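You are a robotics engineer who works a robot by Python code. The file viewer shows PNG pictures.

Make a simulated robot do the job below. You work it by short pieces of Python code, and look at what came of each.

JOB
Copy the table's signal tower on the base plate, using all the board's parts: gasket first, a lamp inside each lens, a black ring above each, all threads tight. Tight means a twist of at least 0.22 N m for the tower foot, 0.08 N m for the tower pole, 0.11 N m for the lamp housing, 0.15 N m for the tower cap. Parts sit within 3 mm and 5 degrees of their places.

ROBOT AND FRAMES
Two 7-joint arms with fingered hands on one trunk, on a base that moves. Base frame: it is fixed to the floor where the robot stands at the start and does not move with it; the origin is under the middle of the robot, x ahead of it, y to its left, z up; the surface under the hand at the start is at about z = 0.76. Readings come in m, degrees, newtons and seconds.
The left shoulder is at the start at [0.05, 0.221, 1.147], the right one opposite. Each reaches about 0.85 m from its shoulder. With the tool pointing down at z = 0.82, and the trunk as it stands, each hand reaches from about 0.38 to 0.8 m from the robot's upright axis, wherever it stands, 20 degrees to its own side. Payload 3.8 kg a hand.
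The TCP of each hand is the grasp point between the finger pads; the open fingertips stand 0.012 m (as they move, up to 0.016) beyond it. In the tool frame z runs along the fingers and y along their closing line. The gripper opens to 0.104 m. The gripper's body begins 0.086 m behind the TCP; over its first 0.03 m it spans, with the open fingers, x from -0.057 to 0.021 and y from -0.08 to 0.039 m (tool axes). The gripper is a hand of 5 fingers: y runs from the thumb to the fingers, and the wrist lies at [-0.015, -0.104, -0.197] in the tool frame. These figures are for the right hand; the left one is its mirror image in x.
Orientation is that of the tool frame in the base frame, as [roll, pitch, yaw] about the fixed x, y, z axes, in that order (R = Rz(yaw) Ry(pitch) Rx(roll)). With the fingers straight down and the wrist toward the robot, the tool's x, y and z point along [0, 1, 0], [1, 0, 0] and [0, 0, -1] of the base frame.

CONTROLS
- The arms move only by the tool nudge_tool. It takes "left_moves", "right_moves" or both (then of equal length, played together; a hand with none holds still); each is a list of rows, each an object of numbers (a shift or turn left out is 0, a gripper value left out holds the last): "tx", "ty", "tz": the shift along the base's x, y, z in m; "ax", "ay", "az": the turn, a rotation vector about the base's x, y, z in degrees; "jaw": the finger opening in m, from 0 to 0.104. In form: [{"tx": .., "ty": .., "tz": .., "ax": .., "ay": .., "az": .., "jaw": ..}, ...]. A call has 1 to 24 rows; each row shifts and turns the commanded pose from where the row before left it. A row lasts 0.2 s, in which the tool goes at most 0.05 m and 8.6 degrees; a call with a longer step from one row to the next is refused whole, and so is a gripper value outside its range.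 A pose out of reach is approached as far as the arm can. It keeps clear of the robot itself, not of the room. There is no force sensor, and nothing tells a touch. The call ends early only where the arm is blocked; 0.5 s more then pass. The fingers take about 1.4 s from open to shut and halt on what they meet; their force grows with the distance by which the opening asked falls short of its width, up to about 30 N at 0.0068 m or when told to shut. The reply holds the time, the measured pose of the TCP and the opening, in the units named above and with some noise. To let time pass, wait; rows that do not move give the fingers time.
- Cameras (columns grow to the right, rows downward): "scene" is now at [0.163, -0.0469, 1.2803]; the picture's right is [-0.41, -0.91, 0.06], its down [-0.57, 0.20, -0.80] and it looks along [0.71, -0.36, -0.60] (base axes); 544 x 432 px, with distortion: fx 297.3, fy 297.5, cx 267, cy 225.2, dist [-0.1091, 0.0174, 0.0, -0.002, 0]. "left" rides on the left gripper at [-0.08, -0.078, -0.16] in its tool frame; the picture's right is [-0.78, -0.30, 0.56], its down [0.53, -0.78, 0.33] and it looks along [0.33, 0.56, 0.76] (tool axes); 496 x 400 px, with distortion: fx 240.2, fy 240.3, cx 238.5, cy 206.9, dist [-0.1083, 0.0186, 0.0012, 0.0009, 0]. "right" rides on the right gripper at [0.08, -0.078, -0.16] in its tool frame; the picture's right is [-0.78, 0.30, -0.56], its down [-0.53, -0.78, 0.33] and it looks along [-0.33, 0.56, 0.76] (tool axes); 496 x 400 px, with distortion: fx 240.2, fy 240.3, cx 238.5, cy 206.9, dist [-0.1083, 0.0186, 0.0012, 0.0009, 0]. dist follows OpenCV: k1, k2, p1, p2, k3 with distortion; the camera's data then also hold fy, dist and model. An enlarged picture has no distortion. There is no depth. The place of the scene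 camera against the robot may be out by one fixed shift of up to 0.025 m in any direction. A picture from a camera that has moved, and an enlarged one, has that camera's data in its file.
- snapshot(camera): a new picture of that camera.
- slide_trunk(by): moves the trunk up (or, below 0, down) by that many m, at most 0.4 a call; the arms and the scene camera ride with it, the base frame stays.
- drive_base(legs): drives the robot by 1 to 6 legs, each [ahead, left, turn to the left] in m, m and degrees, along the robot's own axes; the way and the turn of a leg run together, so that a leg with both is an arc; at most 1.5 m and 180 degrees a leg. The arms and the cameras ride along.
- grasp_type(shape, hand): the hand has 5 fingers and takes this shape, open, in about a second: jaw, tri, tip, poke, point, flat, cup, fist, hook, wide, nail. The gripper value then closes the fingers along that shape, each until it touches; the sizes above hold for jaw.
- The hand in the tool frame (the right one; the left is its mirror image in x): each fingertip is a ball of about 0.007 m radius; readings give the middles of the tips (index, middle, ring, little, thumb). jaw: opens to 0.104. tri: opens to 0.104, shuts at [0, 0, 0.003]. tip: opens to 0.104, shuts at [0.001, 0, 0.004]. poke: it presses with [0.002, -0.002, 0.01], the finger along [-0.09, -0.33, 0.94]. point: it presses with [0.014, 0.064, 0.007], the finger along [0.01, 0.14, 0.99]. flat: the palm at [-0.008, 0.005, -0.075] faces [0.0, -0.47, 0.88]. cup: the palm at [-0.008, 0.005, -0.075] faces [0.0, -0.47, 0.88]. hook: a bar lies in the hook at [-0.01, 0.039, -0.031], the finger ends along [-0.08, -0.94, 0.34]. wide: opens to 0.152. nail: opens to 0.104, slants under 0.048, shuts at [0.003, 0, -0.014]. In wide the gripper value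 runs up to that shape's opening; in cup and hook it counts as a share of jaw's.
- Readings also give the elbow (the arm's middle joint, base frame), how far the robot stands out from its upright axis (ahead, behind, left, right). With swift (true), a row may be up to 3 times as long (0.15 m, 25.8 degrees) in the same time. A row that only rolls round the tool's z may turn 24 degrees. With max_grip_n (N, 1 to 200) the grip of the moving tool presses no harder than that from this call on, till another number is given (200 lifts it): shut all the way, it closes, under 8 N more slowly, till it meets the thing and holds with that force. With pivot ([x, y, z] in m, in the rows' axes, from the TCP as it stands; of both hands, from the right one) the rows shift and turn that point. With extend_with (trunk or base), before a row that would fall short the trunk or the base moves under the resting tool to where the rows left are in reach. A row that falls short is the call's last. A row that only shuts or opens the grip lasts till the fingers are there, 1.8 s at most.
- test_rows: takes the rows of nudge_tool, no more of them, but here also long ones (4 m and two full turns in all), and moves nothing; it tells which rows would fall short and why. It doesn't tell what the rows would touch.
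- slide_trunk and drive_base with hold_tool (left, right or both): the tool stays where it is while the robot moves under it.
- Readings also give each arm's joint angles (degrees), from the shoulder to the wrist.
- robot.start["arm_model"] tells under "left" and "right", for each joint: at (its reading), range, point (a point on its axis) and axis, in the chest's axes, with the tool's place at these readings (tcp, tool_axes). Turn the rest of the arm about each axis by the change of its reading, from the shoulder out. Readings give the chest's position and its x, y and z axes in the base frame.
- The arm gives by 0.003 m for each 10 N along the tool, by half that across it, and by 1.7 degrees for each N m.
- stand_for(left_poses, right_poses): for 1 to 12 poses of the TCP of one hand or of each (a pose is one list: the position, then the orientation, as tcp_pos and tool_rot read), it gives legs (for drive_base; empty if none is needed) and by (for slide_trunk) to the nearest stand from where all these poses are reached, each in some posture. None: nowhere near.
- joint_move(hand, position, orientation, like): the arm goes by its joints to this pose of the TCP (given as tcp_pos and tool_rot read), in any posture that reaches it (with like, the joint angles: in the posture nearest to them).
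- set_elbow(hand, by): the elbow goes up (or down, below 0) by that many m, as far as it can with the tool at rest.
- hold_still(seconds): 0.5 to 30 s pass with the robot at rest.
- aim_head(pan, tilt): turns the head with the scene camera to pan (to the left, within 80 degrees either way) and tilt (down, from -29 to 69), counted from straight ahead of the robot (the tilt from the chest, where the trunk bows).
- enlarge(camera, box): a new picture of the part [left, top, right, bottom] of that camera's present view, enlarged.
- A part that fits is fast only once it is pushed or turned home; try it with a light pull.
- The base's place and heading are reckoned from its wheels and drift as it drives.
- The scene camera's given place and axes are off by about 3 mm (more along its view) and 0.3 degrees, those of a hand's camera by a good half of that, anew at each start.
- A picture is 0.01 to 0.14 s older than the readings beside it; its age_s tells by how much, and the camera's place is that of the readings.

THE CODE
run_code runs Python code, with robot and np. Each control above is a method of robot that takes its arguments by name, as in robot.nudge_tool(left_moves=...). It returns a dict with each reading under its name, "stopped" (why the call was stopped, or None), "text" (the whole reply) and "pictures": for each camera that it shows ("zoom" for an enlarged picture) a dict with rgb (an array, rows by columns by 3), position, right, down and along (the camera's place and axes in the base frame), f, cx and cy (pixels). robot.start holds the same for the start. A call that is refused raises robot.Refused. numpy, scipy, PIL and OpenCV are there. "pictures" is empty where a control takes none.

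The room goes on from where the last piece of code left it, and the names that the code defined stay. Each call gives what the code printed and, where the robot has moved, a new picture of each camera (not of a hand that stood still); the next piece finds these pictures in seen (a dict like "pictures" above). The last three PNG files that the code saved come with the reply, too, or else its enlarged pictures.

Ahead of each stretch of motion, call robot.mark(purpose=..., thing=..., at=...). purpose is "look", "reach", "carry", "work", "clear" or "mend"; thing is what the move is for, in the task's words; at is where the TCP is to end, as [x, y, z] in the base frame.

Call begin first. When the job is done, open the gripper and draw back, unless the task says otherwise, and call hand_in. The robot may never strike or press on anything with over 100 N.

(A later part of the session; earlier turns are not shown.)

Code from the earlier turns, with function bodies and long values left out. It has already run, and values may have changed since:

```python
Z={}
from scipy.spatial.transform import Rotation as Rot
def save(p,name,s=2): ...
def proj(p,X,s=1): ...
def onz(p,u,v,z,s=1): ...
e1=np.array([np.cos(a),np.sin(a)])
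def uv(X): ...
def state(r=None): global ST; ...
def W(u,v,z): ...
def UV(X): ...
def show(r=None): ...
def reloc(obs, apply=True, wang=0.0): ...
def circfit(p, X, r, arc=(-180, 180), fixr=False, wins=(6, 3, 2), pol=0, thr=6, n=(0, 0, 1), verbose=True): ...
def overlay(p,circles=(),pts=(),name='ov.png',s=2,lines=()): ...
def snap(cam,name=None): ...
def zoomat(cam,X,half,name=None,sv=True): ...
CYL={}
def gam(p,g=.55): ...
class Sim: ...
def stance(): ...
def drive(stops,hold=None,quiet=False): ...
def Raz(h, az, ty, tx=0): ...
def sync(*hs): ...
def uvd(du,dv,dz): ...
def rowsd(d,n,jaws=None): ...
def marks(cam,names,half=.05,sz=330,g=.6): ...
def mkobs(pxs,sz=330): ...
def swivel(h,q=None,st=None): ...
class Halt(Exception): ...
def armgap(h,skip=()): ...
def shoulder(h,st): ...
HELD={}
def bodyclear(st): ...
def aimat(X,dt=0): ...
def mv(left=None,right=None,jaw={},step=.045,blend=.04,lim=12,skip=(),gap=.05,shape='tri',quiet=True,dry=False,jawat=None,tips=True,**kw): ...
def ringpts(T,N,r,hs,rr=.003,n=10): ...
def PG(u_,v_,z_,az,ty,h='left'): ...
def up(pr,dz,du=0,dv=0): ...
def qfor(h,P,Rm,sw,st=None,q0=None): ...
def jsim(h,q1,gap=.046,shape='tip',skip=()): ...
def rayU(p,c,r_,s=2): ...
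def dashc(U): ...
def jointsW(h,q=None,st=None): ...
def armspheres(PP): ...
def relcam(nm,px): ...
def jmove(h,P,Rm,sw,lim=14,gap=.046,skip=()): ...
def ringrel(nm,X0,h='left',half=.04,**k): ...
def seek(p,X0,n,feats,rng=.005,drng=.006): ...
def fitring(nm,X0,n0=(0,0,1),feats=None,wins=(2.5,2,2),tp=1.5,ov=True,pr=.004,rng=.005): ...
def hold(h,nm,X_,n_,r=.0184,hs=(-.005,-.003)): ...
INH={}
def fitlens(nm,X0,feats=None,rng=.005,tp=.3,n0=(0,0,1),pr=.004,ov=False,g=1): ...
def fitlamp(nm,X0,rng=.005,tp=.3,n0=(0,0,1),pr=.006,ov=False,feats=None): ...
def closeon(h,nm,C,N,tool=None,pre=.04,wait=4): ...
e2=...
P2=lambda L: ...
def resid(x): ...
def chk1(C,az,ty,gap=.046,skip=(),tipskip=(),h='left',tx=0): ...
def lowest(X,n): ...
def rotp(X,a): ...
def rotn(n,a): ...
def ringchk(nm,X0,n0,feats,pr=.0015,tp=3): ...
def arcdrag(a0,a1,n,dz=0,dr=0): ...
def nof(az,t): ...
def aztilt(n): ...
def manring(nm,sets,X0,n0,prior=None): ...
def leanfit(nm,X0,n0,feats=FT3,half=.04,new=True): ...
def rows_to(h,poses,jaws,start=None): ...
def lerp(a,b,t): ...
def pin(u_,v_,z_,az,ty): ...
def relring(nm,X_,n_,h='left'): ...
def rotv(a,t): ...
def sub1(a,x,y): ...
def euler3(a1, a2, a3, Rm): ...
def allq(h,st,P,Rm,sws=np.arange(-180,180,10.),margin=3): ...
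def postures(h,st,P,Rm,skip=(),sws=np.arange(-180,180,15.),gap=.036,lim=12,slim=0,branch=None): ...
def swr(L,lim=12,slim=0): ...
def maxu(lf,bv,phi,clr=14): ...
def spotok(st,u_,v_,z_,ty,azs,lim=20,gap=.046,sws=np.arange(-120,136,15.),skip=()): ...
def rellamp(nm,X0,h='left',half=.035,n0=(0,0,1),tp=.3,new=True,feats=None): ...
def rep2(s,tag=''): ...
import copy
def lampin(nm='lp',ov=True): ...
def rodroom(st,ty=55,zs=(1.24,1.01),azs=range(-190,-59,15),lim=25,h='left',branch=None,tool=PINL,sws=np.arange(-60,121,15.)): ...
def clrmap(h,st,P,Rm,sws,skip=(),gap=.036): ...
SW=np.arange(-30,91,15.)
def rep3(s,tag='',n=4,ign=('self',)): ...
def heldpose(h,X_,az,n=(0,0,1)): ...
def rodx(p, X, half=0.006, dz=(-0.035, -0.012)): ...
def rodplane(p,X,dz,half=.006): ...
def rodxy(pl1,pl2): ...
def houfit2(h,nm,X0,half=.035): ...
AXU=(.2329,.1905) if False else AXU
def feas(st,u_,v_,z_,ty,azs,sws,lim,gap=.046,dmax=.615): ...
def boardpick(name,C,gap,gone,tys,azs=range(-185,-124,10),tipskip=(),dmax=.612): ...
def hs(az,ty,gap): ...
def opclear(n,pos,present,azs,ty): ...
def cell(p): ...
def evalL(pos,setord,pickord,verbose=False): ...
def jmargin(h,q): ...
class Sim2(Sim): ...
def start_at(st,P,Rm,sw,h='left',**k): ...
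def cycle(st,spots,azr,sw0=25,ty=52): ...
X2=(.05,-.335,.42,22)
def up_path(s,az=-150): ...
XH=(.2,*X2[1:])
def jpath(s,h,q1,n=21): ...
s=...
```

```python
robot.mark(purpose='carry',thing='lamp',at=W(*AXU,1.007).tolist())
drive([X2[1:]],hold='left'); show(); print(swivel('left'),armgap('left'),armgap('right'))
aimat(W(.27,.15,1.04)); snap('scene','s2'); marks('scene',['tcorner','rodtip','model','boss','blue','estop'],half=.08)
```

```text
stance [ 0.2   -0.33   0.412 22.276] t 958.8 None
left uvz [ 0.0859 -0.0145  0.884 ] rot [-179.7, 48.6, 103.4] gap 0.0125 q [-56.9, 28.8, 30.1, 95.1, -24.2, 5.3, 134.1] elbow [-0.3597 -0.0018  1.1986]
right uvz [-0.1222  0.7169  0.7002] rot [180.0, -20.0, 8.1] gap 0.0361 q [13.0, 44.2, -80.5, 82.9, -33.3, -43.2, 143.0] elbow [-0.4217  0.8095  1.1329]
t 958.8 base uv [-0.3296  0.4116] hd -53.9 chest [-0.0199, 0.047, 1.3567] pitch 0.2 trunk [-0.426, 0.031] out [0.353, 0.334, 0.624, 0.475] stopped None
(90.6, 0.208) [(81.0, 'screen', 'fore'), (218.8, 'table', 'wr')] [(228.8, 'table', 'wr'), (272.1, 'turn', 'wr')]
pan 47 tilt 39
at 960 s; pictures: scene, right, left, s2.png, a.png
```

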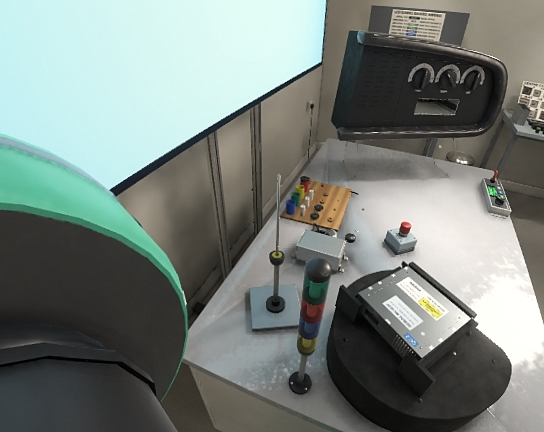

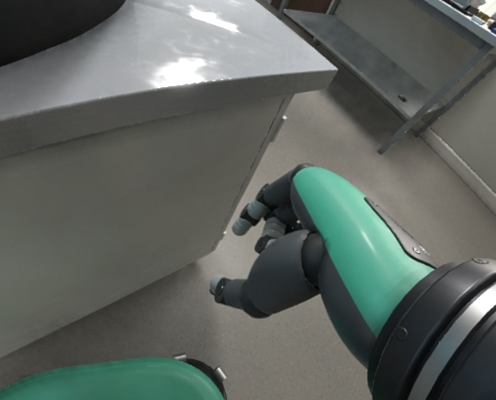

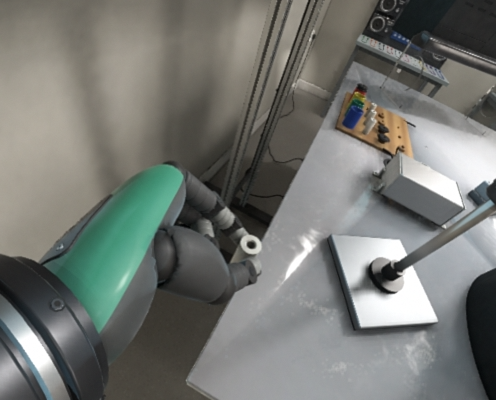

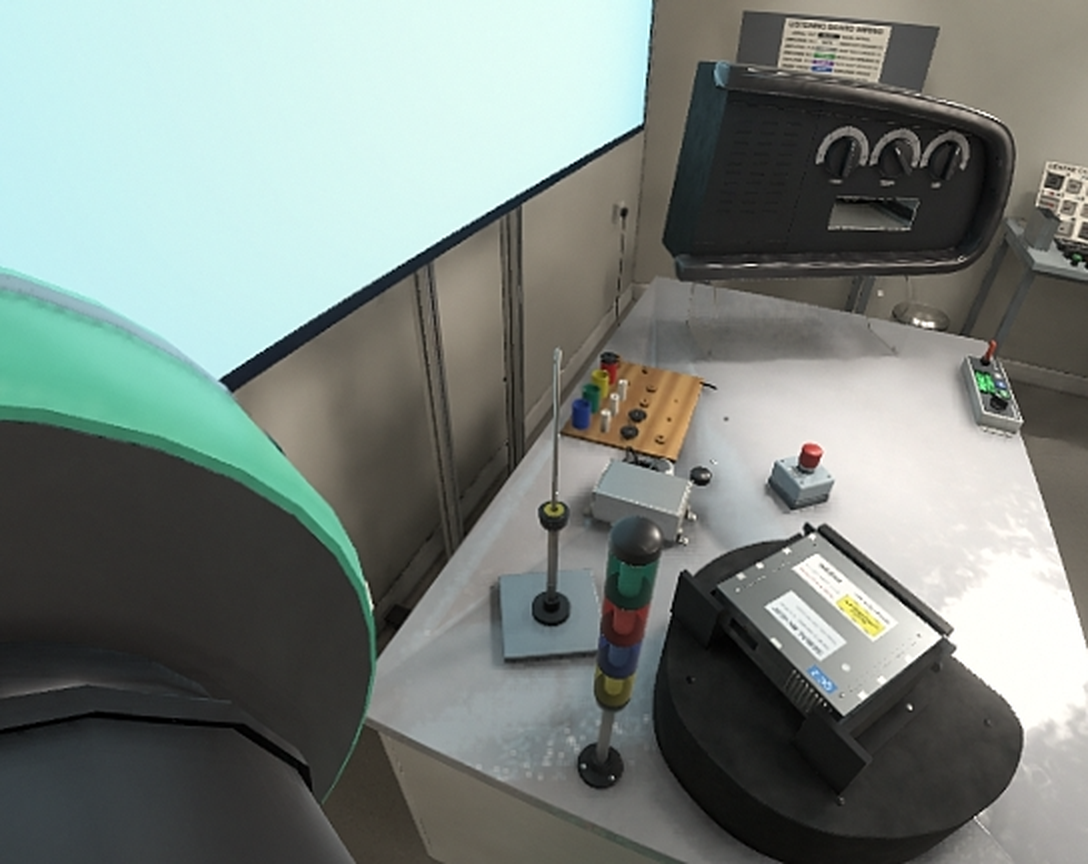

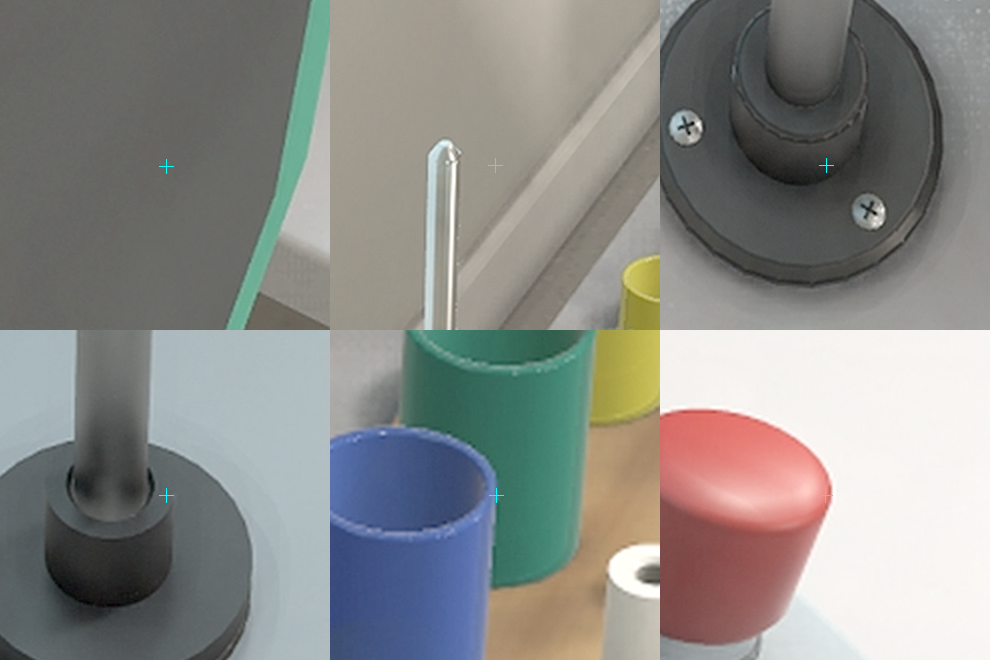

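```python
reloc(mkobs([(444,141),(797,133),(110,490),(402,486),(730,462)])); print(np.round(stance(),3))
sync('left'); lampin(); HELD['left']=ringpts(*INH['left'],.0085,(-.003,-.02,-.041))
Xf=circfit(gam(zoomat('left',W(*AXU,.785),.04,'la',sv=False),.7),W(*AXU,.7865),.0265,arc=(-150,150),wins=(12,6,3),thr=3)[0] if False else None
def jmove2(h,P,Rm,sw,lim=14,gap=.03,skip=(),dry=False):
    s=Sim(held=HELD,gap=gap,shape='tip',skip=skip); L=[x[1] for x in allq(h,s.st,P,Rm,np.array([float(sw)])) if x[1][5]<0]; q1=min(L,key=lambda q:abs(q-s.q[h]).sum())
    o_=jpath(s,h,q1); L=sorted((v[0],k[0],v[1]) for k,v in s.worst.items() if k[0]!='self' and k[1]==h[0]); print(q1.round(0),o_[::5].round(3).tolist(),L[:3],'self',s.worst[('self',h[0])][0])
    if dry: return s
    if L[0][0]<lim: raise Halt('joint path')
    r=robot.joint_move(hand=h,position=np.array(P).tolist(),orientation=Rot.from_matrix(Rm).as_euler('xyz',degrees=True).tolist(),like=q1.tolist()); state(r); print(r['stopped'],r['time'],r[h+'_joint angles'],swivel(h),UV(r[h+'_tcp_pos']),armgap(h)); return r
jmove2('left',*pin(.16,.125,1.04,-155,50),26,lim=40)
```

```text
base uv [-0.3296  0.4115] -> [-0.3325  0.4121] dang 0.93 res mm [2.8 1.5 1.9 0.9 0.9]
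[ 0.2   -0.333  0.412 23.206]
axisfit [ 0.0922 -0.0045  0.8937] tilt(u,v) deg [1.6 1.2] n 130 mad px 0.13
top in tool [-9.7 -1.1 -4.1] axis [-0.774  0.003 -0.633] | nominal pinch: up -12.3 side -0.3 along -0.4 | tips up [-11.7 -11.8] side [ 0.1 -0.7] gap 0.0125 t 960.4
[-26.   3.  49. 124.  52. -56.  30.] [[0.091, -0.01, 0.883, 1.981], [0.142, -0.023, 0.929, 7.046], [0.162, -0.01, 0.956, 6.04], [0.167, 0.044, 0.987, 4.916], [0.16, 0.122, 1.042, 0.734]] [(64.4, 'screen', 'wrist'), (79.1, 'housing', 'held'), (84.2, 'rod', 'tip')] self 33.1
None 962.9 [-36.7, 14.2, 44.2, 123.9, 54.2, -44.6, 40.4] (42.9, 0.258) [0.1604 0.1232 1.0427] [(66.5, 'screen', 'wr'), (224.9, 'model', 'wr')]
at 963 s; pictures: scene, left, ov.png
```

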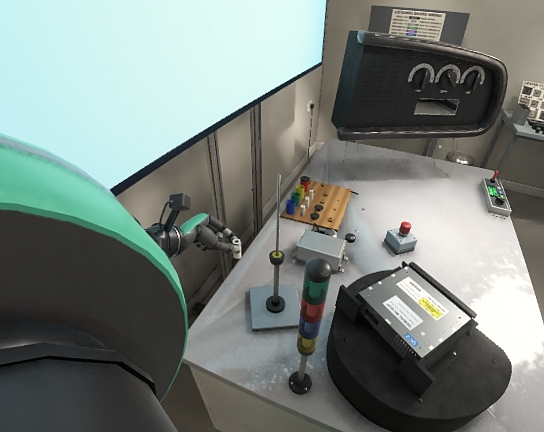

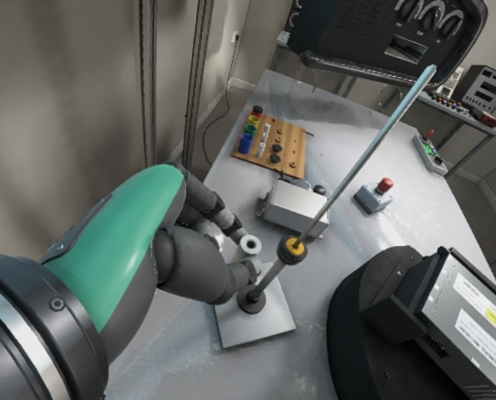

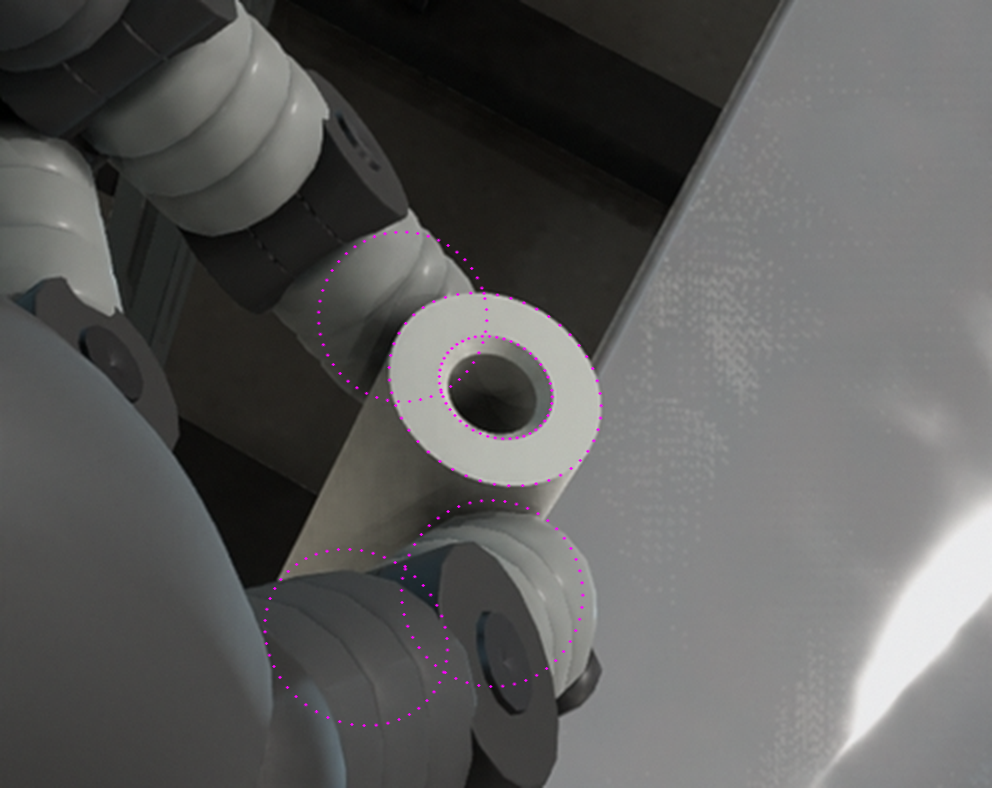

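```python
FB=[(0,.01146,(-180,180))]
pg=gam(zoomat('left',W(*AXU,.975),.03,'lb',sv=False),.7); Xs=seek(pg,W(.233,.185,.975),(0,0,1),FB,.012,0); Xh,r_=circfit(pg,onz(pg,*proj(pg,Xs)[0],.9748),.01146,wins=(3,2,2),thr=3); overlay(pg,circles=[(Xh,r_)])
zoomat('left',np.r_[Xh[:2],1.19],.02,'la'); print(proj(Z['la'],np.r_[Xh[:2],1.19],2))
for az in (-150,-140,-130):
    s2=Sim(held=HELD,gap=.02,shape='tip'); s2.arms('u',left=[pin(.20,.16,1.15,az-3,50),pin(.215,.16,1.25,az,50)]); rep3(s2,'up %d'%az,3)
    s2.skip=('rod','housing','pole'); s2.arms('u',left=[pin(*AXU,1.24,az,50),pin(*AXU,1.01,az,50)]); rep3(s2,'    down',3)
```

```text
circle [0.2346 0.1897 0.9748] dia 23.10 n 82 mad 0.02
[[487.2192 406.0997]]
up -150 err 0.0000 [(25.6, 'rod', 'l', 'held'), (29.9, 'screen', 'l', 'elbow'), (67.2, 'cab', '', 'base')] self {'l': 92.6, 'r': 100.8} sw 38.7 84.5
    down err 0.0000 [(25.6, 'screen', 'l', 'elbow'), (67.2, 'cab', '', 'base'), (100.0, 'table', 'r', 'index')] self {'l': 136.1, 'r': 100.8} sw 42.1 84.5
up -140 err 0.0000 [(13.8, 'screen', 'l', 'elbow'), (25.8, 'rod', 'l', 'held'), (67.2, 'cab', '', 'base')] self {'l': 98.1, 'r': 100.8} sw 43.9 84.5
    down err 0.0000 [(7.7, 'screen', 'l', 'elbow'), (67.2, 'cab', '', 'base'), (100.0, 'table', 'r', 'index')] self {'l': 164.9, 'r': 100.8} sw 48.6 84.5
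up -130 err 0.0000 [(-1.2, 'screen', 'l', 'elbow'), (24.0, 'rod', 'l', 'tip'), (67.2, 'cab', '', 'base')] self {'l': 103.1, 'r': 100.8} sw 47.3 84.5
    down err 0.0000 [(-7.4, 'screen', 'l', 'elbow'), (67.2, 'cab', '', 'base'), (100.0, 'table', 'r', 'index')] self {'l': 183.2, 'r': 100.8} sw 51.2 84.5
at 963 s; pictures: ov.png, la.png
```

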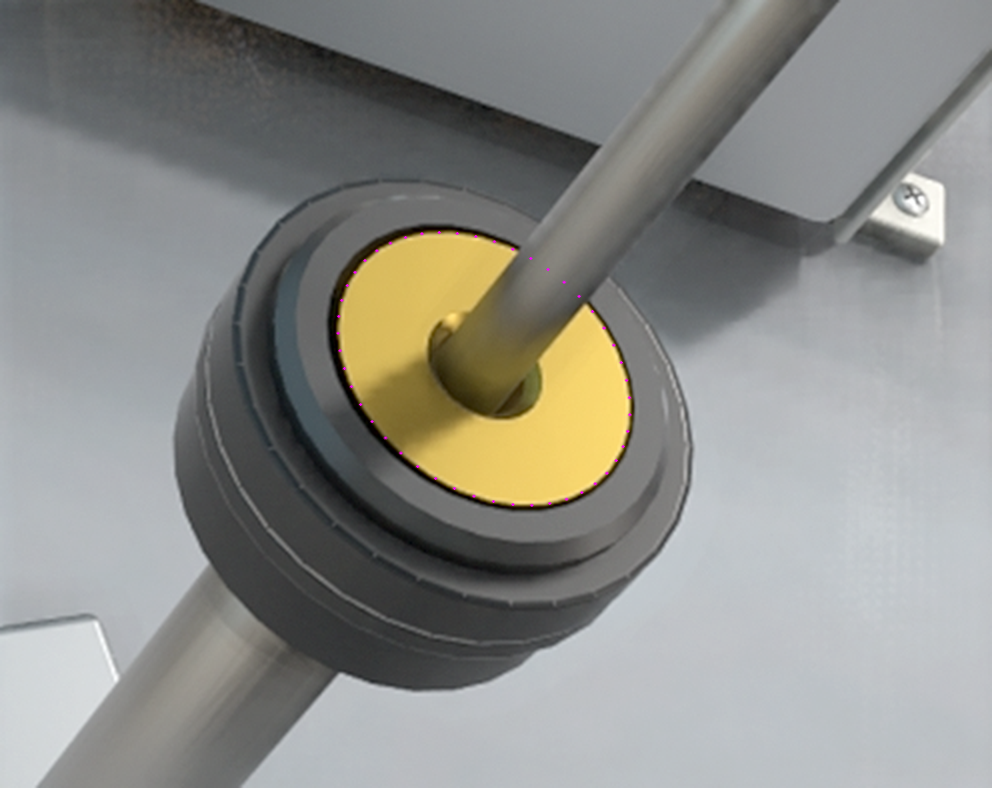

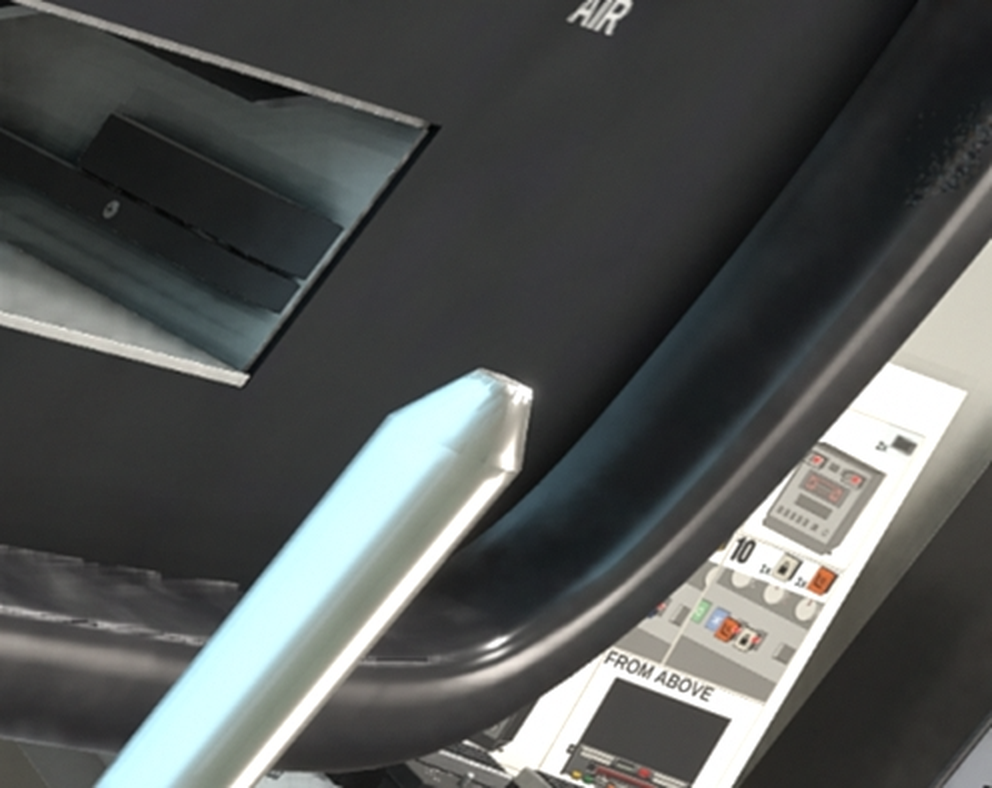

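```python
AX=Xh[:2].copy(); AXU=tuple(uv(AX)); print(AXU); TIPZ=1.1912
for k in ('pole','rod','housing'): CYL[k]=(*AXU,*CYL[k][2:])
CYL['rod']=(*AXU,.003,.97,1.192)
lampin(); AZ=-159
top=np.r_[AX,TIPZ+.0436]
wl=[heldpose('left',top+uvd(-.042,-.035,-.08),AZ),heldpose('left',top+uvd(-.028,-.028,.012),AZ),heldpose('left',top+uvd(-.002,-.002,.012),AZ)]
s=mv(left=wl,gap=.016,shape='tip',blend=.015,dry=True); rep3(s)
s.skip=('rod','housing','pole'); s.arms('u',left=[heldpose('left',np.r_[AX,1.02],AZ)]); rep3(s,'    down',3)
r=mv(left=wl,gap=.016,shape='tip',blend=.015,lim=7)
Xl,nl=lampin(); zoomat('scene',np.r_[AX,TIPZ+.025],.04,'sa')
```

```text
(np.float64(0.23462705331274775), np.float64(0.1896738430456194))
axisfit [0.1626 0.1248 1.053 ] tilt(u,v) deg [0.7 0.8] n 130 mad px 0.15
top in tool [-9.8 -1.  -4.2] axis [-0.776  0.004 -0.631] | nominal pinch: up -12.4 side -0.2 along -0.5 | tips up [-11.8 -11.9] side [ 0.2 -0.6] gap 0.0125 t 962.9
rows 7 clear [(10.7, 'rod', 'l', 'held'), (48.7, 'screen', 'l', 'elbow'), (82.3, 'housing', 'l', 'held')] err 0.0000 
 err 0.0000 [(10.7, 'rod', 'l', 'held'), (48.7, 'screen', 'l', 'elbow'), (67.2, 'cab', '', 'base'), (82.3, 'housing', 'l', 'held')] self {'l': 88.6, 'r': 100.8} sw 35.9 84.5
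    down err 0.0000 [(59.2, 'screen', 'l', 'elbow'), (67.2, 'cab', '', 'base'), (100.6, 'table', 'r', 'index')] self {'l': 105.2, 'r': 100.8} sw 35.0 84.5
rows 7 clear [(10.7, 'rod', 'l', 'held'), (48.7, 'screen', 'l', 'elbow'), (82.3, 'housing', 'l', 'held')] err 0.0000 
   left [0.2328 0.1849 1.2347] q [-11.6, 36.8, 39.9, 132.4, 39.5, -75.5, 75.8] swivel (35.5, 0.269) [(51.0, 'screen', 'elbow'), (199.2, 'rod', 'wr')]
axisfit [0.2346 0.1878 1.2457] tilt(u,v) deg [ 0.4 -0.3] n 130 mad px 0.16
top in tool [-10.   -1.1  -4.2] axis [-0.776  0.005 -0.63 ] | nominal pinch: up -12.6 side -0.3 along -0.4 | tips up [-11.9 -12.1] side [ 0.1 -0.7] gap 0.0125 t 964.8
at 965 s; pictures: scene, left, ov.png, sa.png
```

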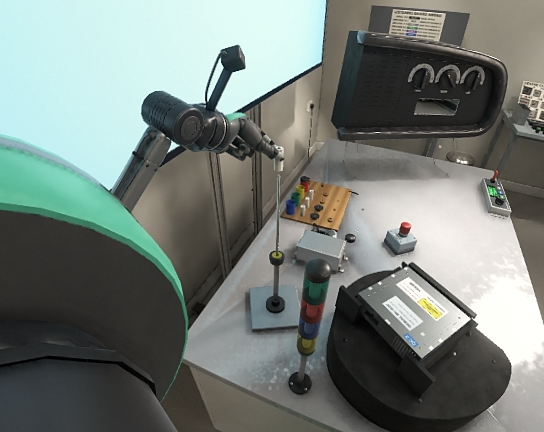

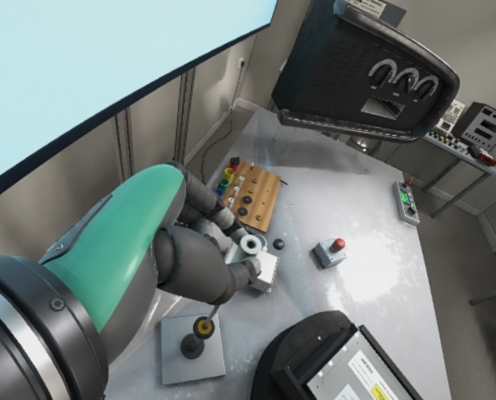

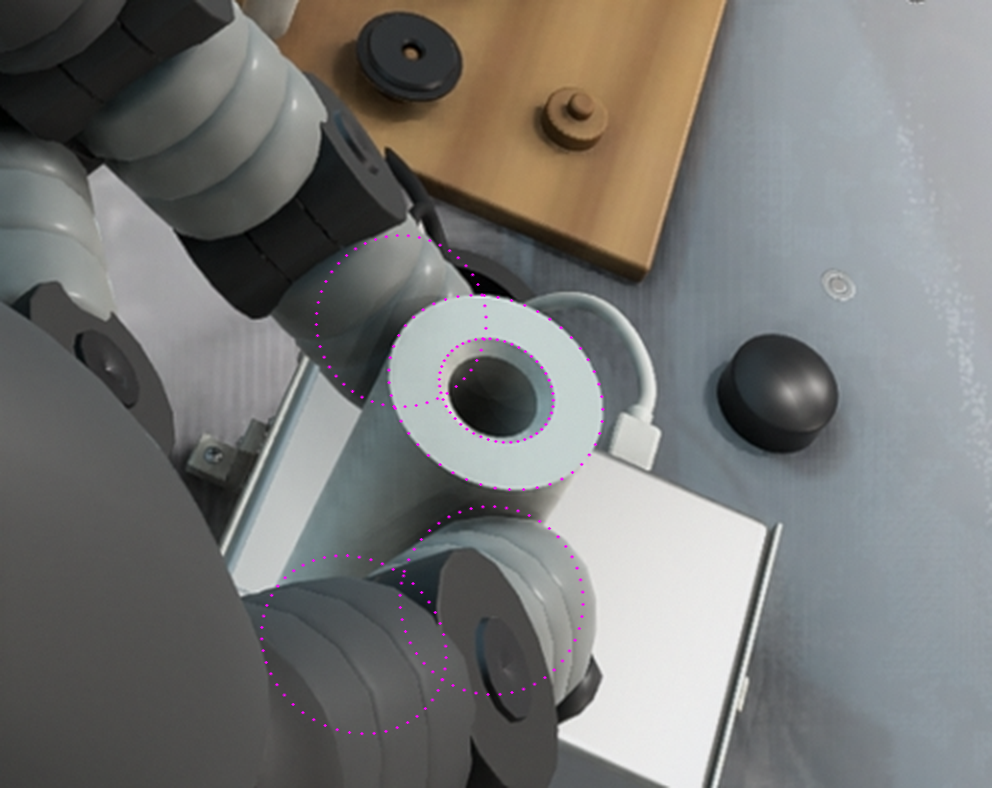

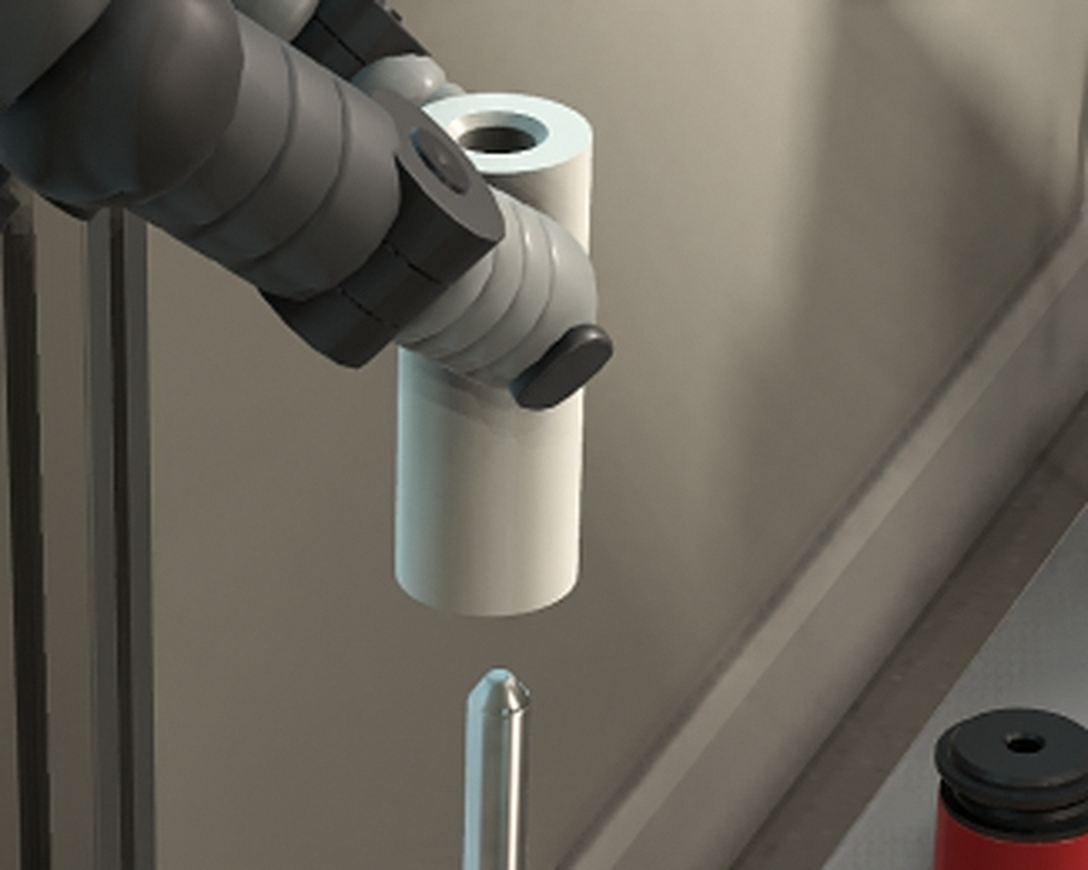

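```python
def toppos(kind,z,nm='lb',X0=None):
    X0=np.r_[AX,z] if X0 is None else X0; r0={'brass':.01146,'ring':.01454}[kind]
    pg=gam(zoomat('left',X0,.03,nm,sv=False),.7); Xs=seek(pg,X0,(0,0,1),[(0,r0,(-180,180))],.005,0); X_,r_=circfit(pg,onz(pg,*proj(pg,Xs)[0],z),r0,wins=(3,2,2),thr=3); overlay(pg,circles=[(X_,r_)]); return X_
Xh=toppos('brass',.9762); bot=Xl-nl*.0436; print('axis - lamp bottom',((UV(Xh)-UV(bot))*1000).round(1))
pl2=rodplane('lb',np.r_[AX,1.19],(-.185,-.15)); print('hand-plane offset %.1f'%((pl2[1]-pl2[0]@bot)*1000),'normal',(pl2[0][:2]@e1).round(2),(pl2[0][:2]@e2).round(2))
```

```text
circle [0.2341 0.1901 0.9762] dia 22.98 n 82 mad 0.02
axis - lamp bottom [  -0.2    2.1 -225.9]
   rod off -0.3 width 6.1 score 9
hand-plane offset 1.9 normal -0.17 0.99
at 965 s; pictures: ov.png
```

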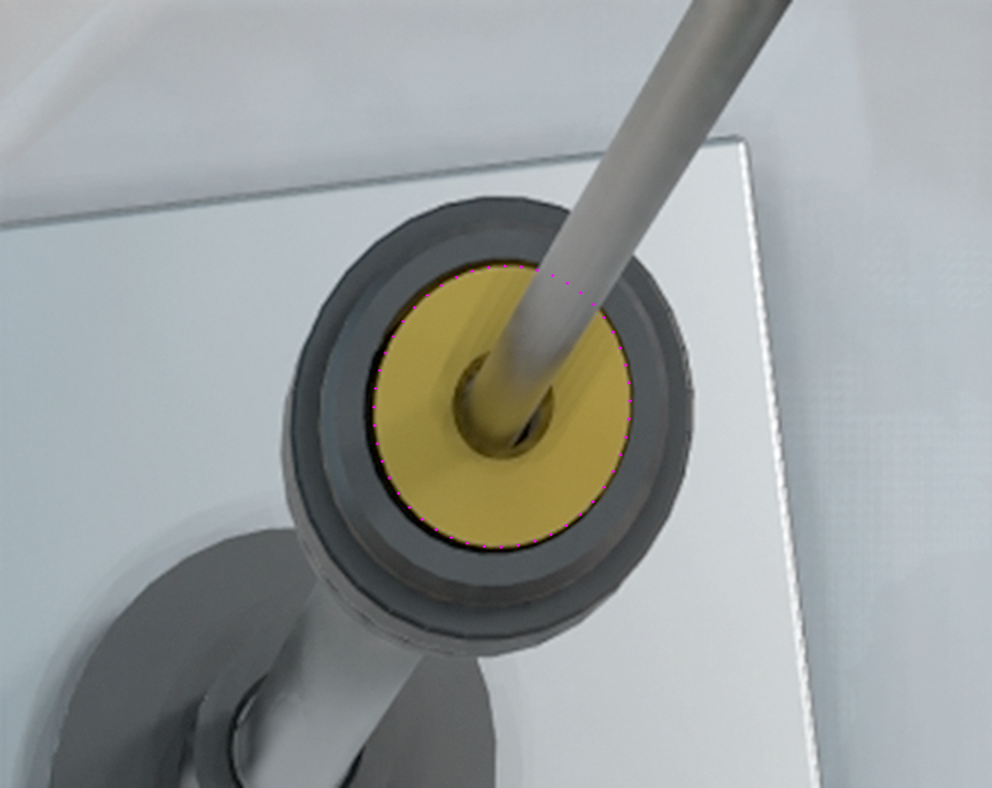

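```python
rows=rowsd(uvd(-.0003,.0016,-.004),1)+rowsd(uvd(0,0,-.004),1)+rowsd(uvd(0,0,-.012),3)
r=robot.nudge_tool(left_moves=rows); state(r); print(r['stopped'])
Xl,nl=lampin(); zoomat('scene',np.r_[AX,TIPZ+.01],.04,'sa')
```

```text
None
axisfit [0.234  0.1861 1.227 ] tilt(u,v) deg [-0.3 -3.6] n 130 mad px 0.14
top in tool [-9.8 -0.8 -4.6] axis [-0.743  0.03  -0.669] | nominal pinch: up -12.7 side -0.5 along -0.7 | tips up [-11.7 -11.3] side [-0.1 -0.7] gap 0.0125 t 966.1
at 966 s; pictures: scene, left, ov.png, sa.png
```

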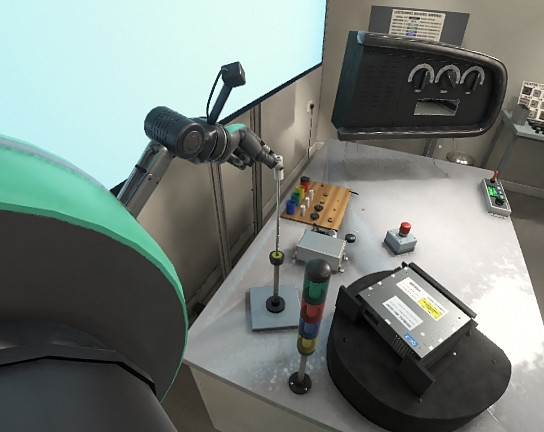

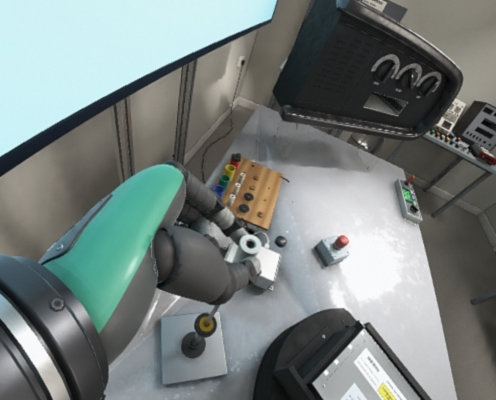

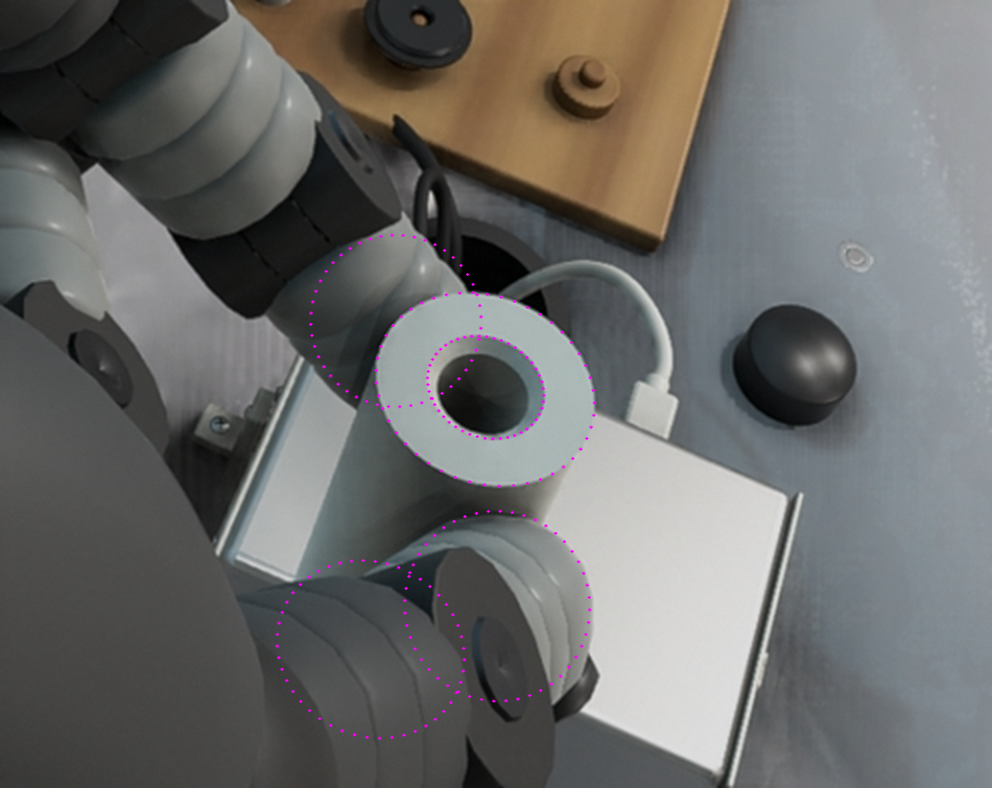

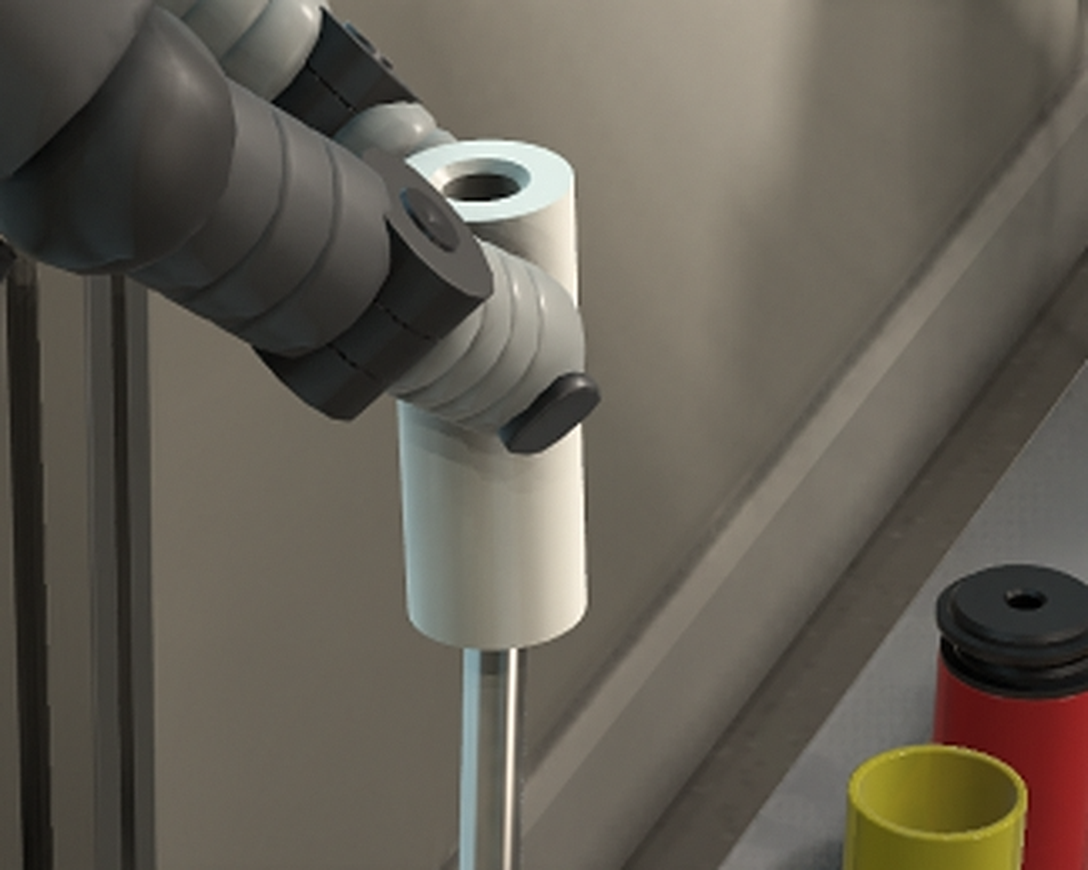

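```python
rows=rowsd(uvd(.0001,.0027,0),1)+rowsd(uvd(0,0,-.008),1)+rowsd(uvd(0,0,-.048),4)
r=robot.nudge_tool(left_moves=rows); state(r); print(r['stopped'],swivel('left'),armgap('left',skip=('rod',)))
Xh=toppos('brass',.9762); Xl,nl=lampin(); print('axis - lamp top',((UV(Xh)-UV(Xl))*1000).round(1))
```

```text
None (34.3, 0.267) [(97.7, 'screen', 'elbow'), (157.2, 'model', 'wr')]
circle [0.2328 0.1905 0.9762] dia 22.95 n 84 mad 0.02
axisfit [0.2325 0.1907 1.1702] tilt(u,v) deg [0.9 0.1] n 121 mad px 0.13
top in tool [-9.9 -0.9 -3.8] axis [-0.783  0.007 -0.621] | nominal pinch: up -12.3 side -0.4 along -0.6 | tips up [-11.6 -10.7] side [-0.  -0.7] gap 0.0125 t 967.8
axis - lamp top [   0.3   -0.3 -194. ]
at 968 s; pictures: scene, left, ov.png
```

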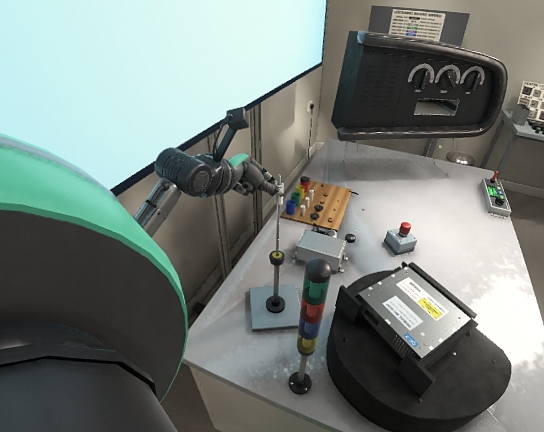

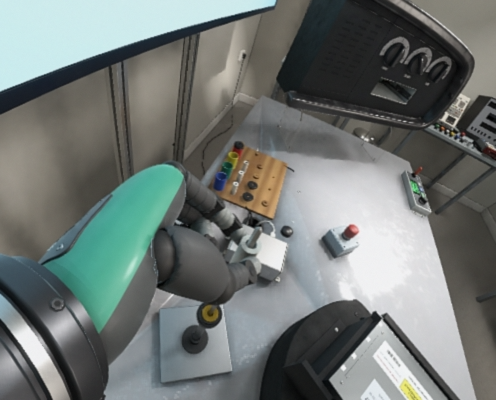

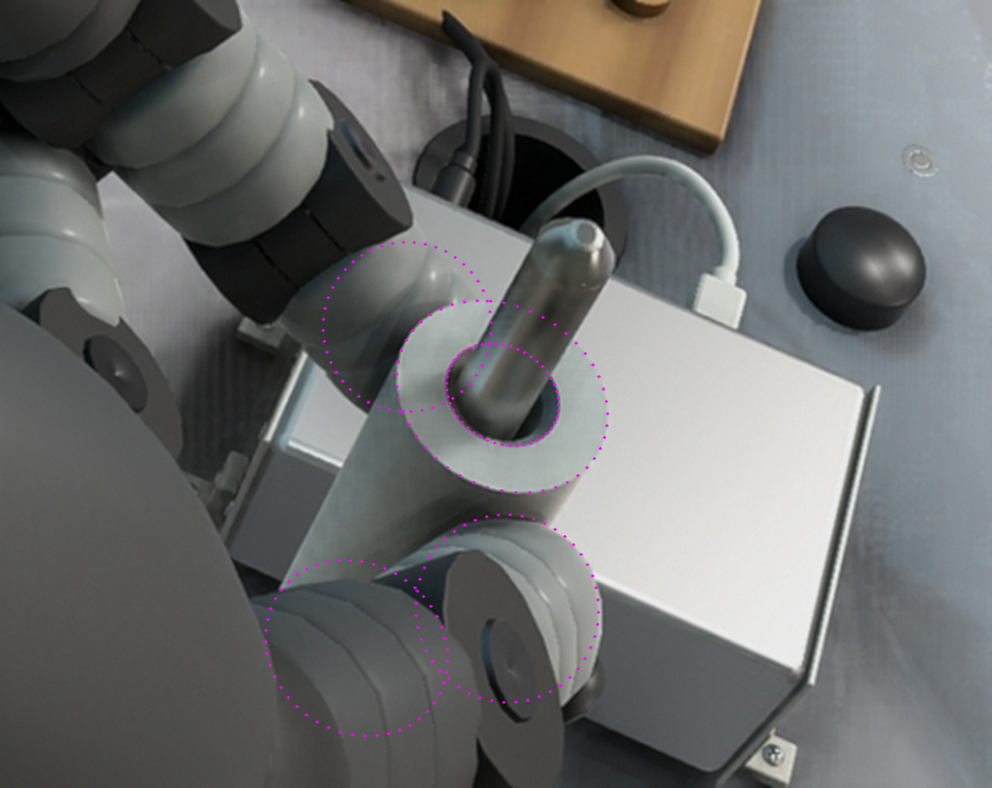

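```python
rows=rowsd(uvd(0,0,-.012),1)+rowsd(uvd(0,0,-.120),5)+rowsd(uvd(0,0,-.012),1)+rowsd(uvd(0,0,-.0045),1)
r=robot.nudge_tool(left_moves=rows); state(r); print(r['stopped'],swivel('left'),armgap('left',skip=('rod',)))
Xl,nl=lampin(); zoomat('scene',np.r_[AX,.99],.04,'sa',sv=False); save(gam('sa',.7),'sa.png')
```

```text
None (34.8, 0.245) [(139.6, 'model', 'wr'), (143.5, 'screen', 'fore')]
axisfit [0.2337 0.1904 1.0233] tilt(u,v) deg [ 0.3 -0.5] n 126 mad px 0.13
top in tool [-9.9 -1.1 -4.3] axis [-0.774  0.005 -0.633] | nominal pinch: up -12.6 side -0.2 along -0.4 | tips up [-12.  -10.9] side [ 0.1 -0.5] gap 0.0127 t 969.9
at 970 s; pictures: scene, left, ov.png, sa.png
```

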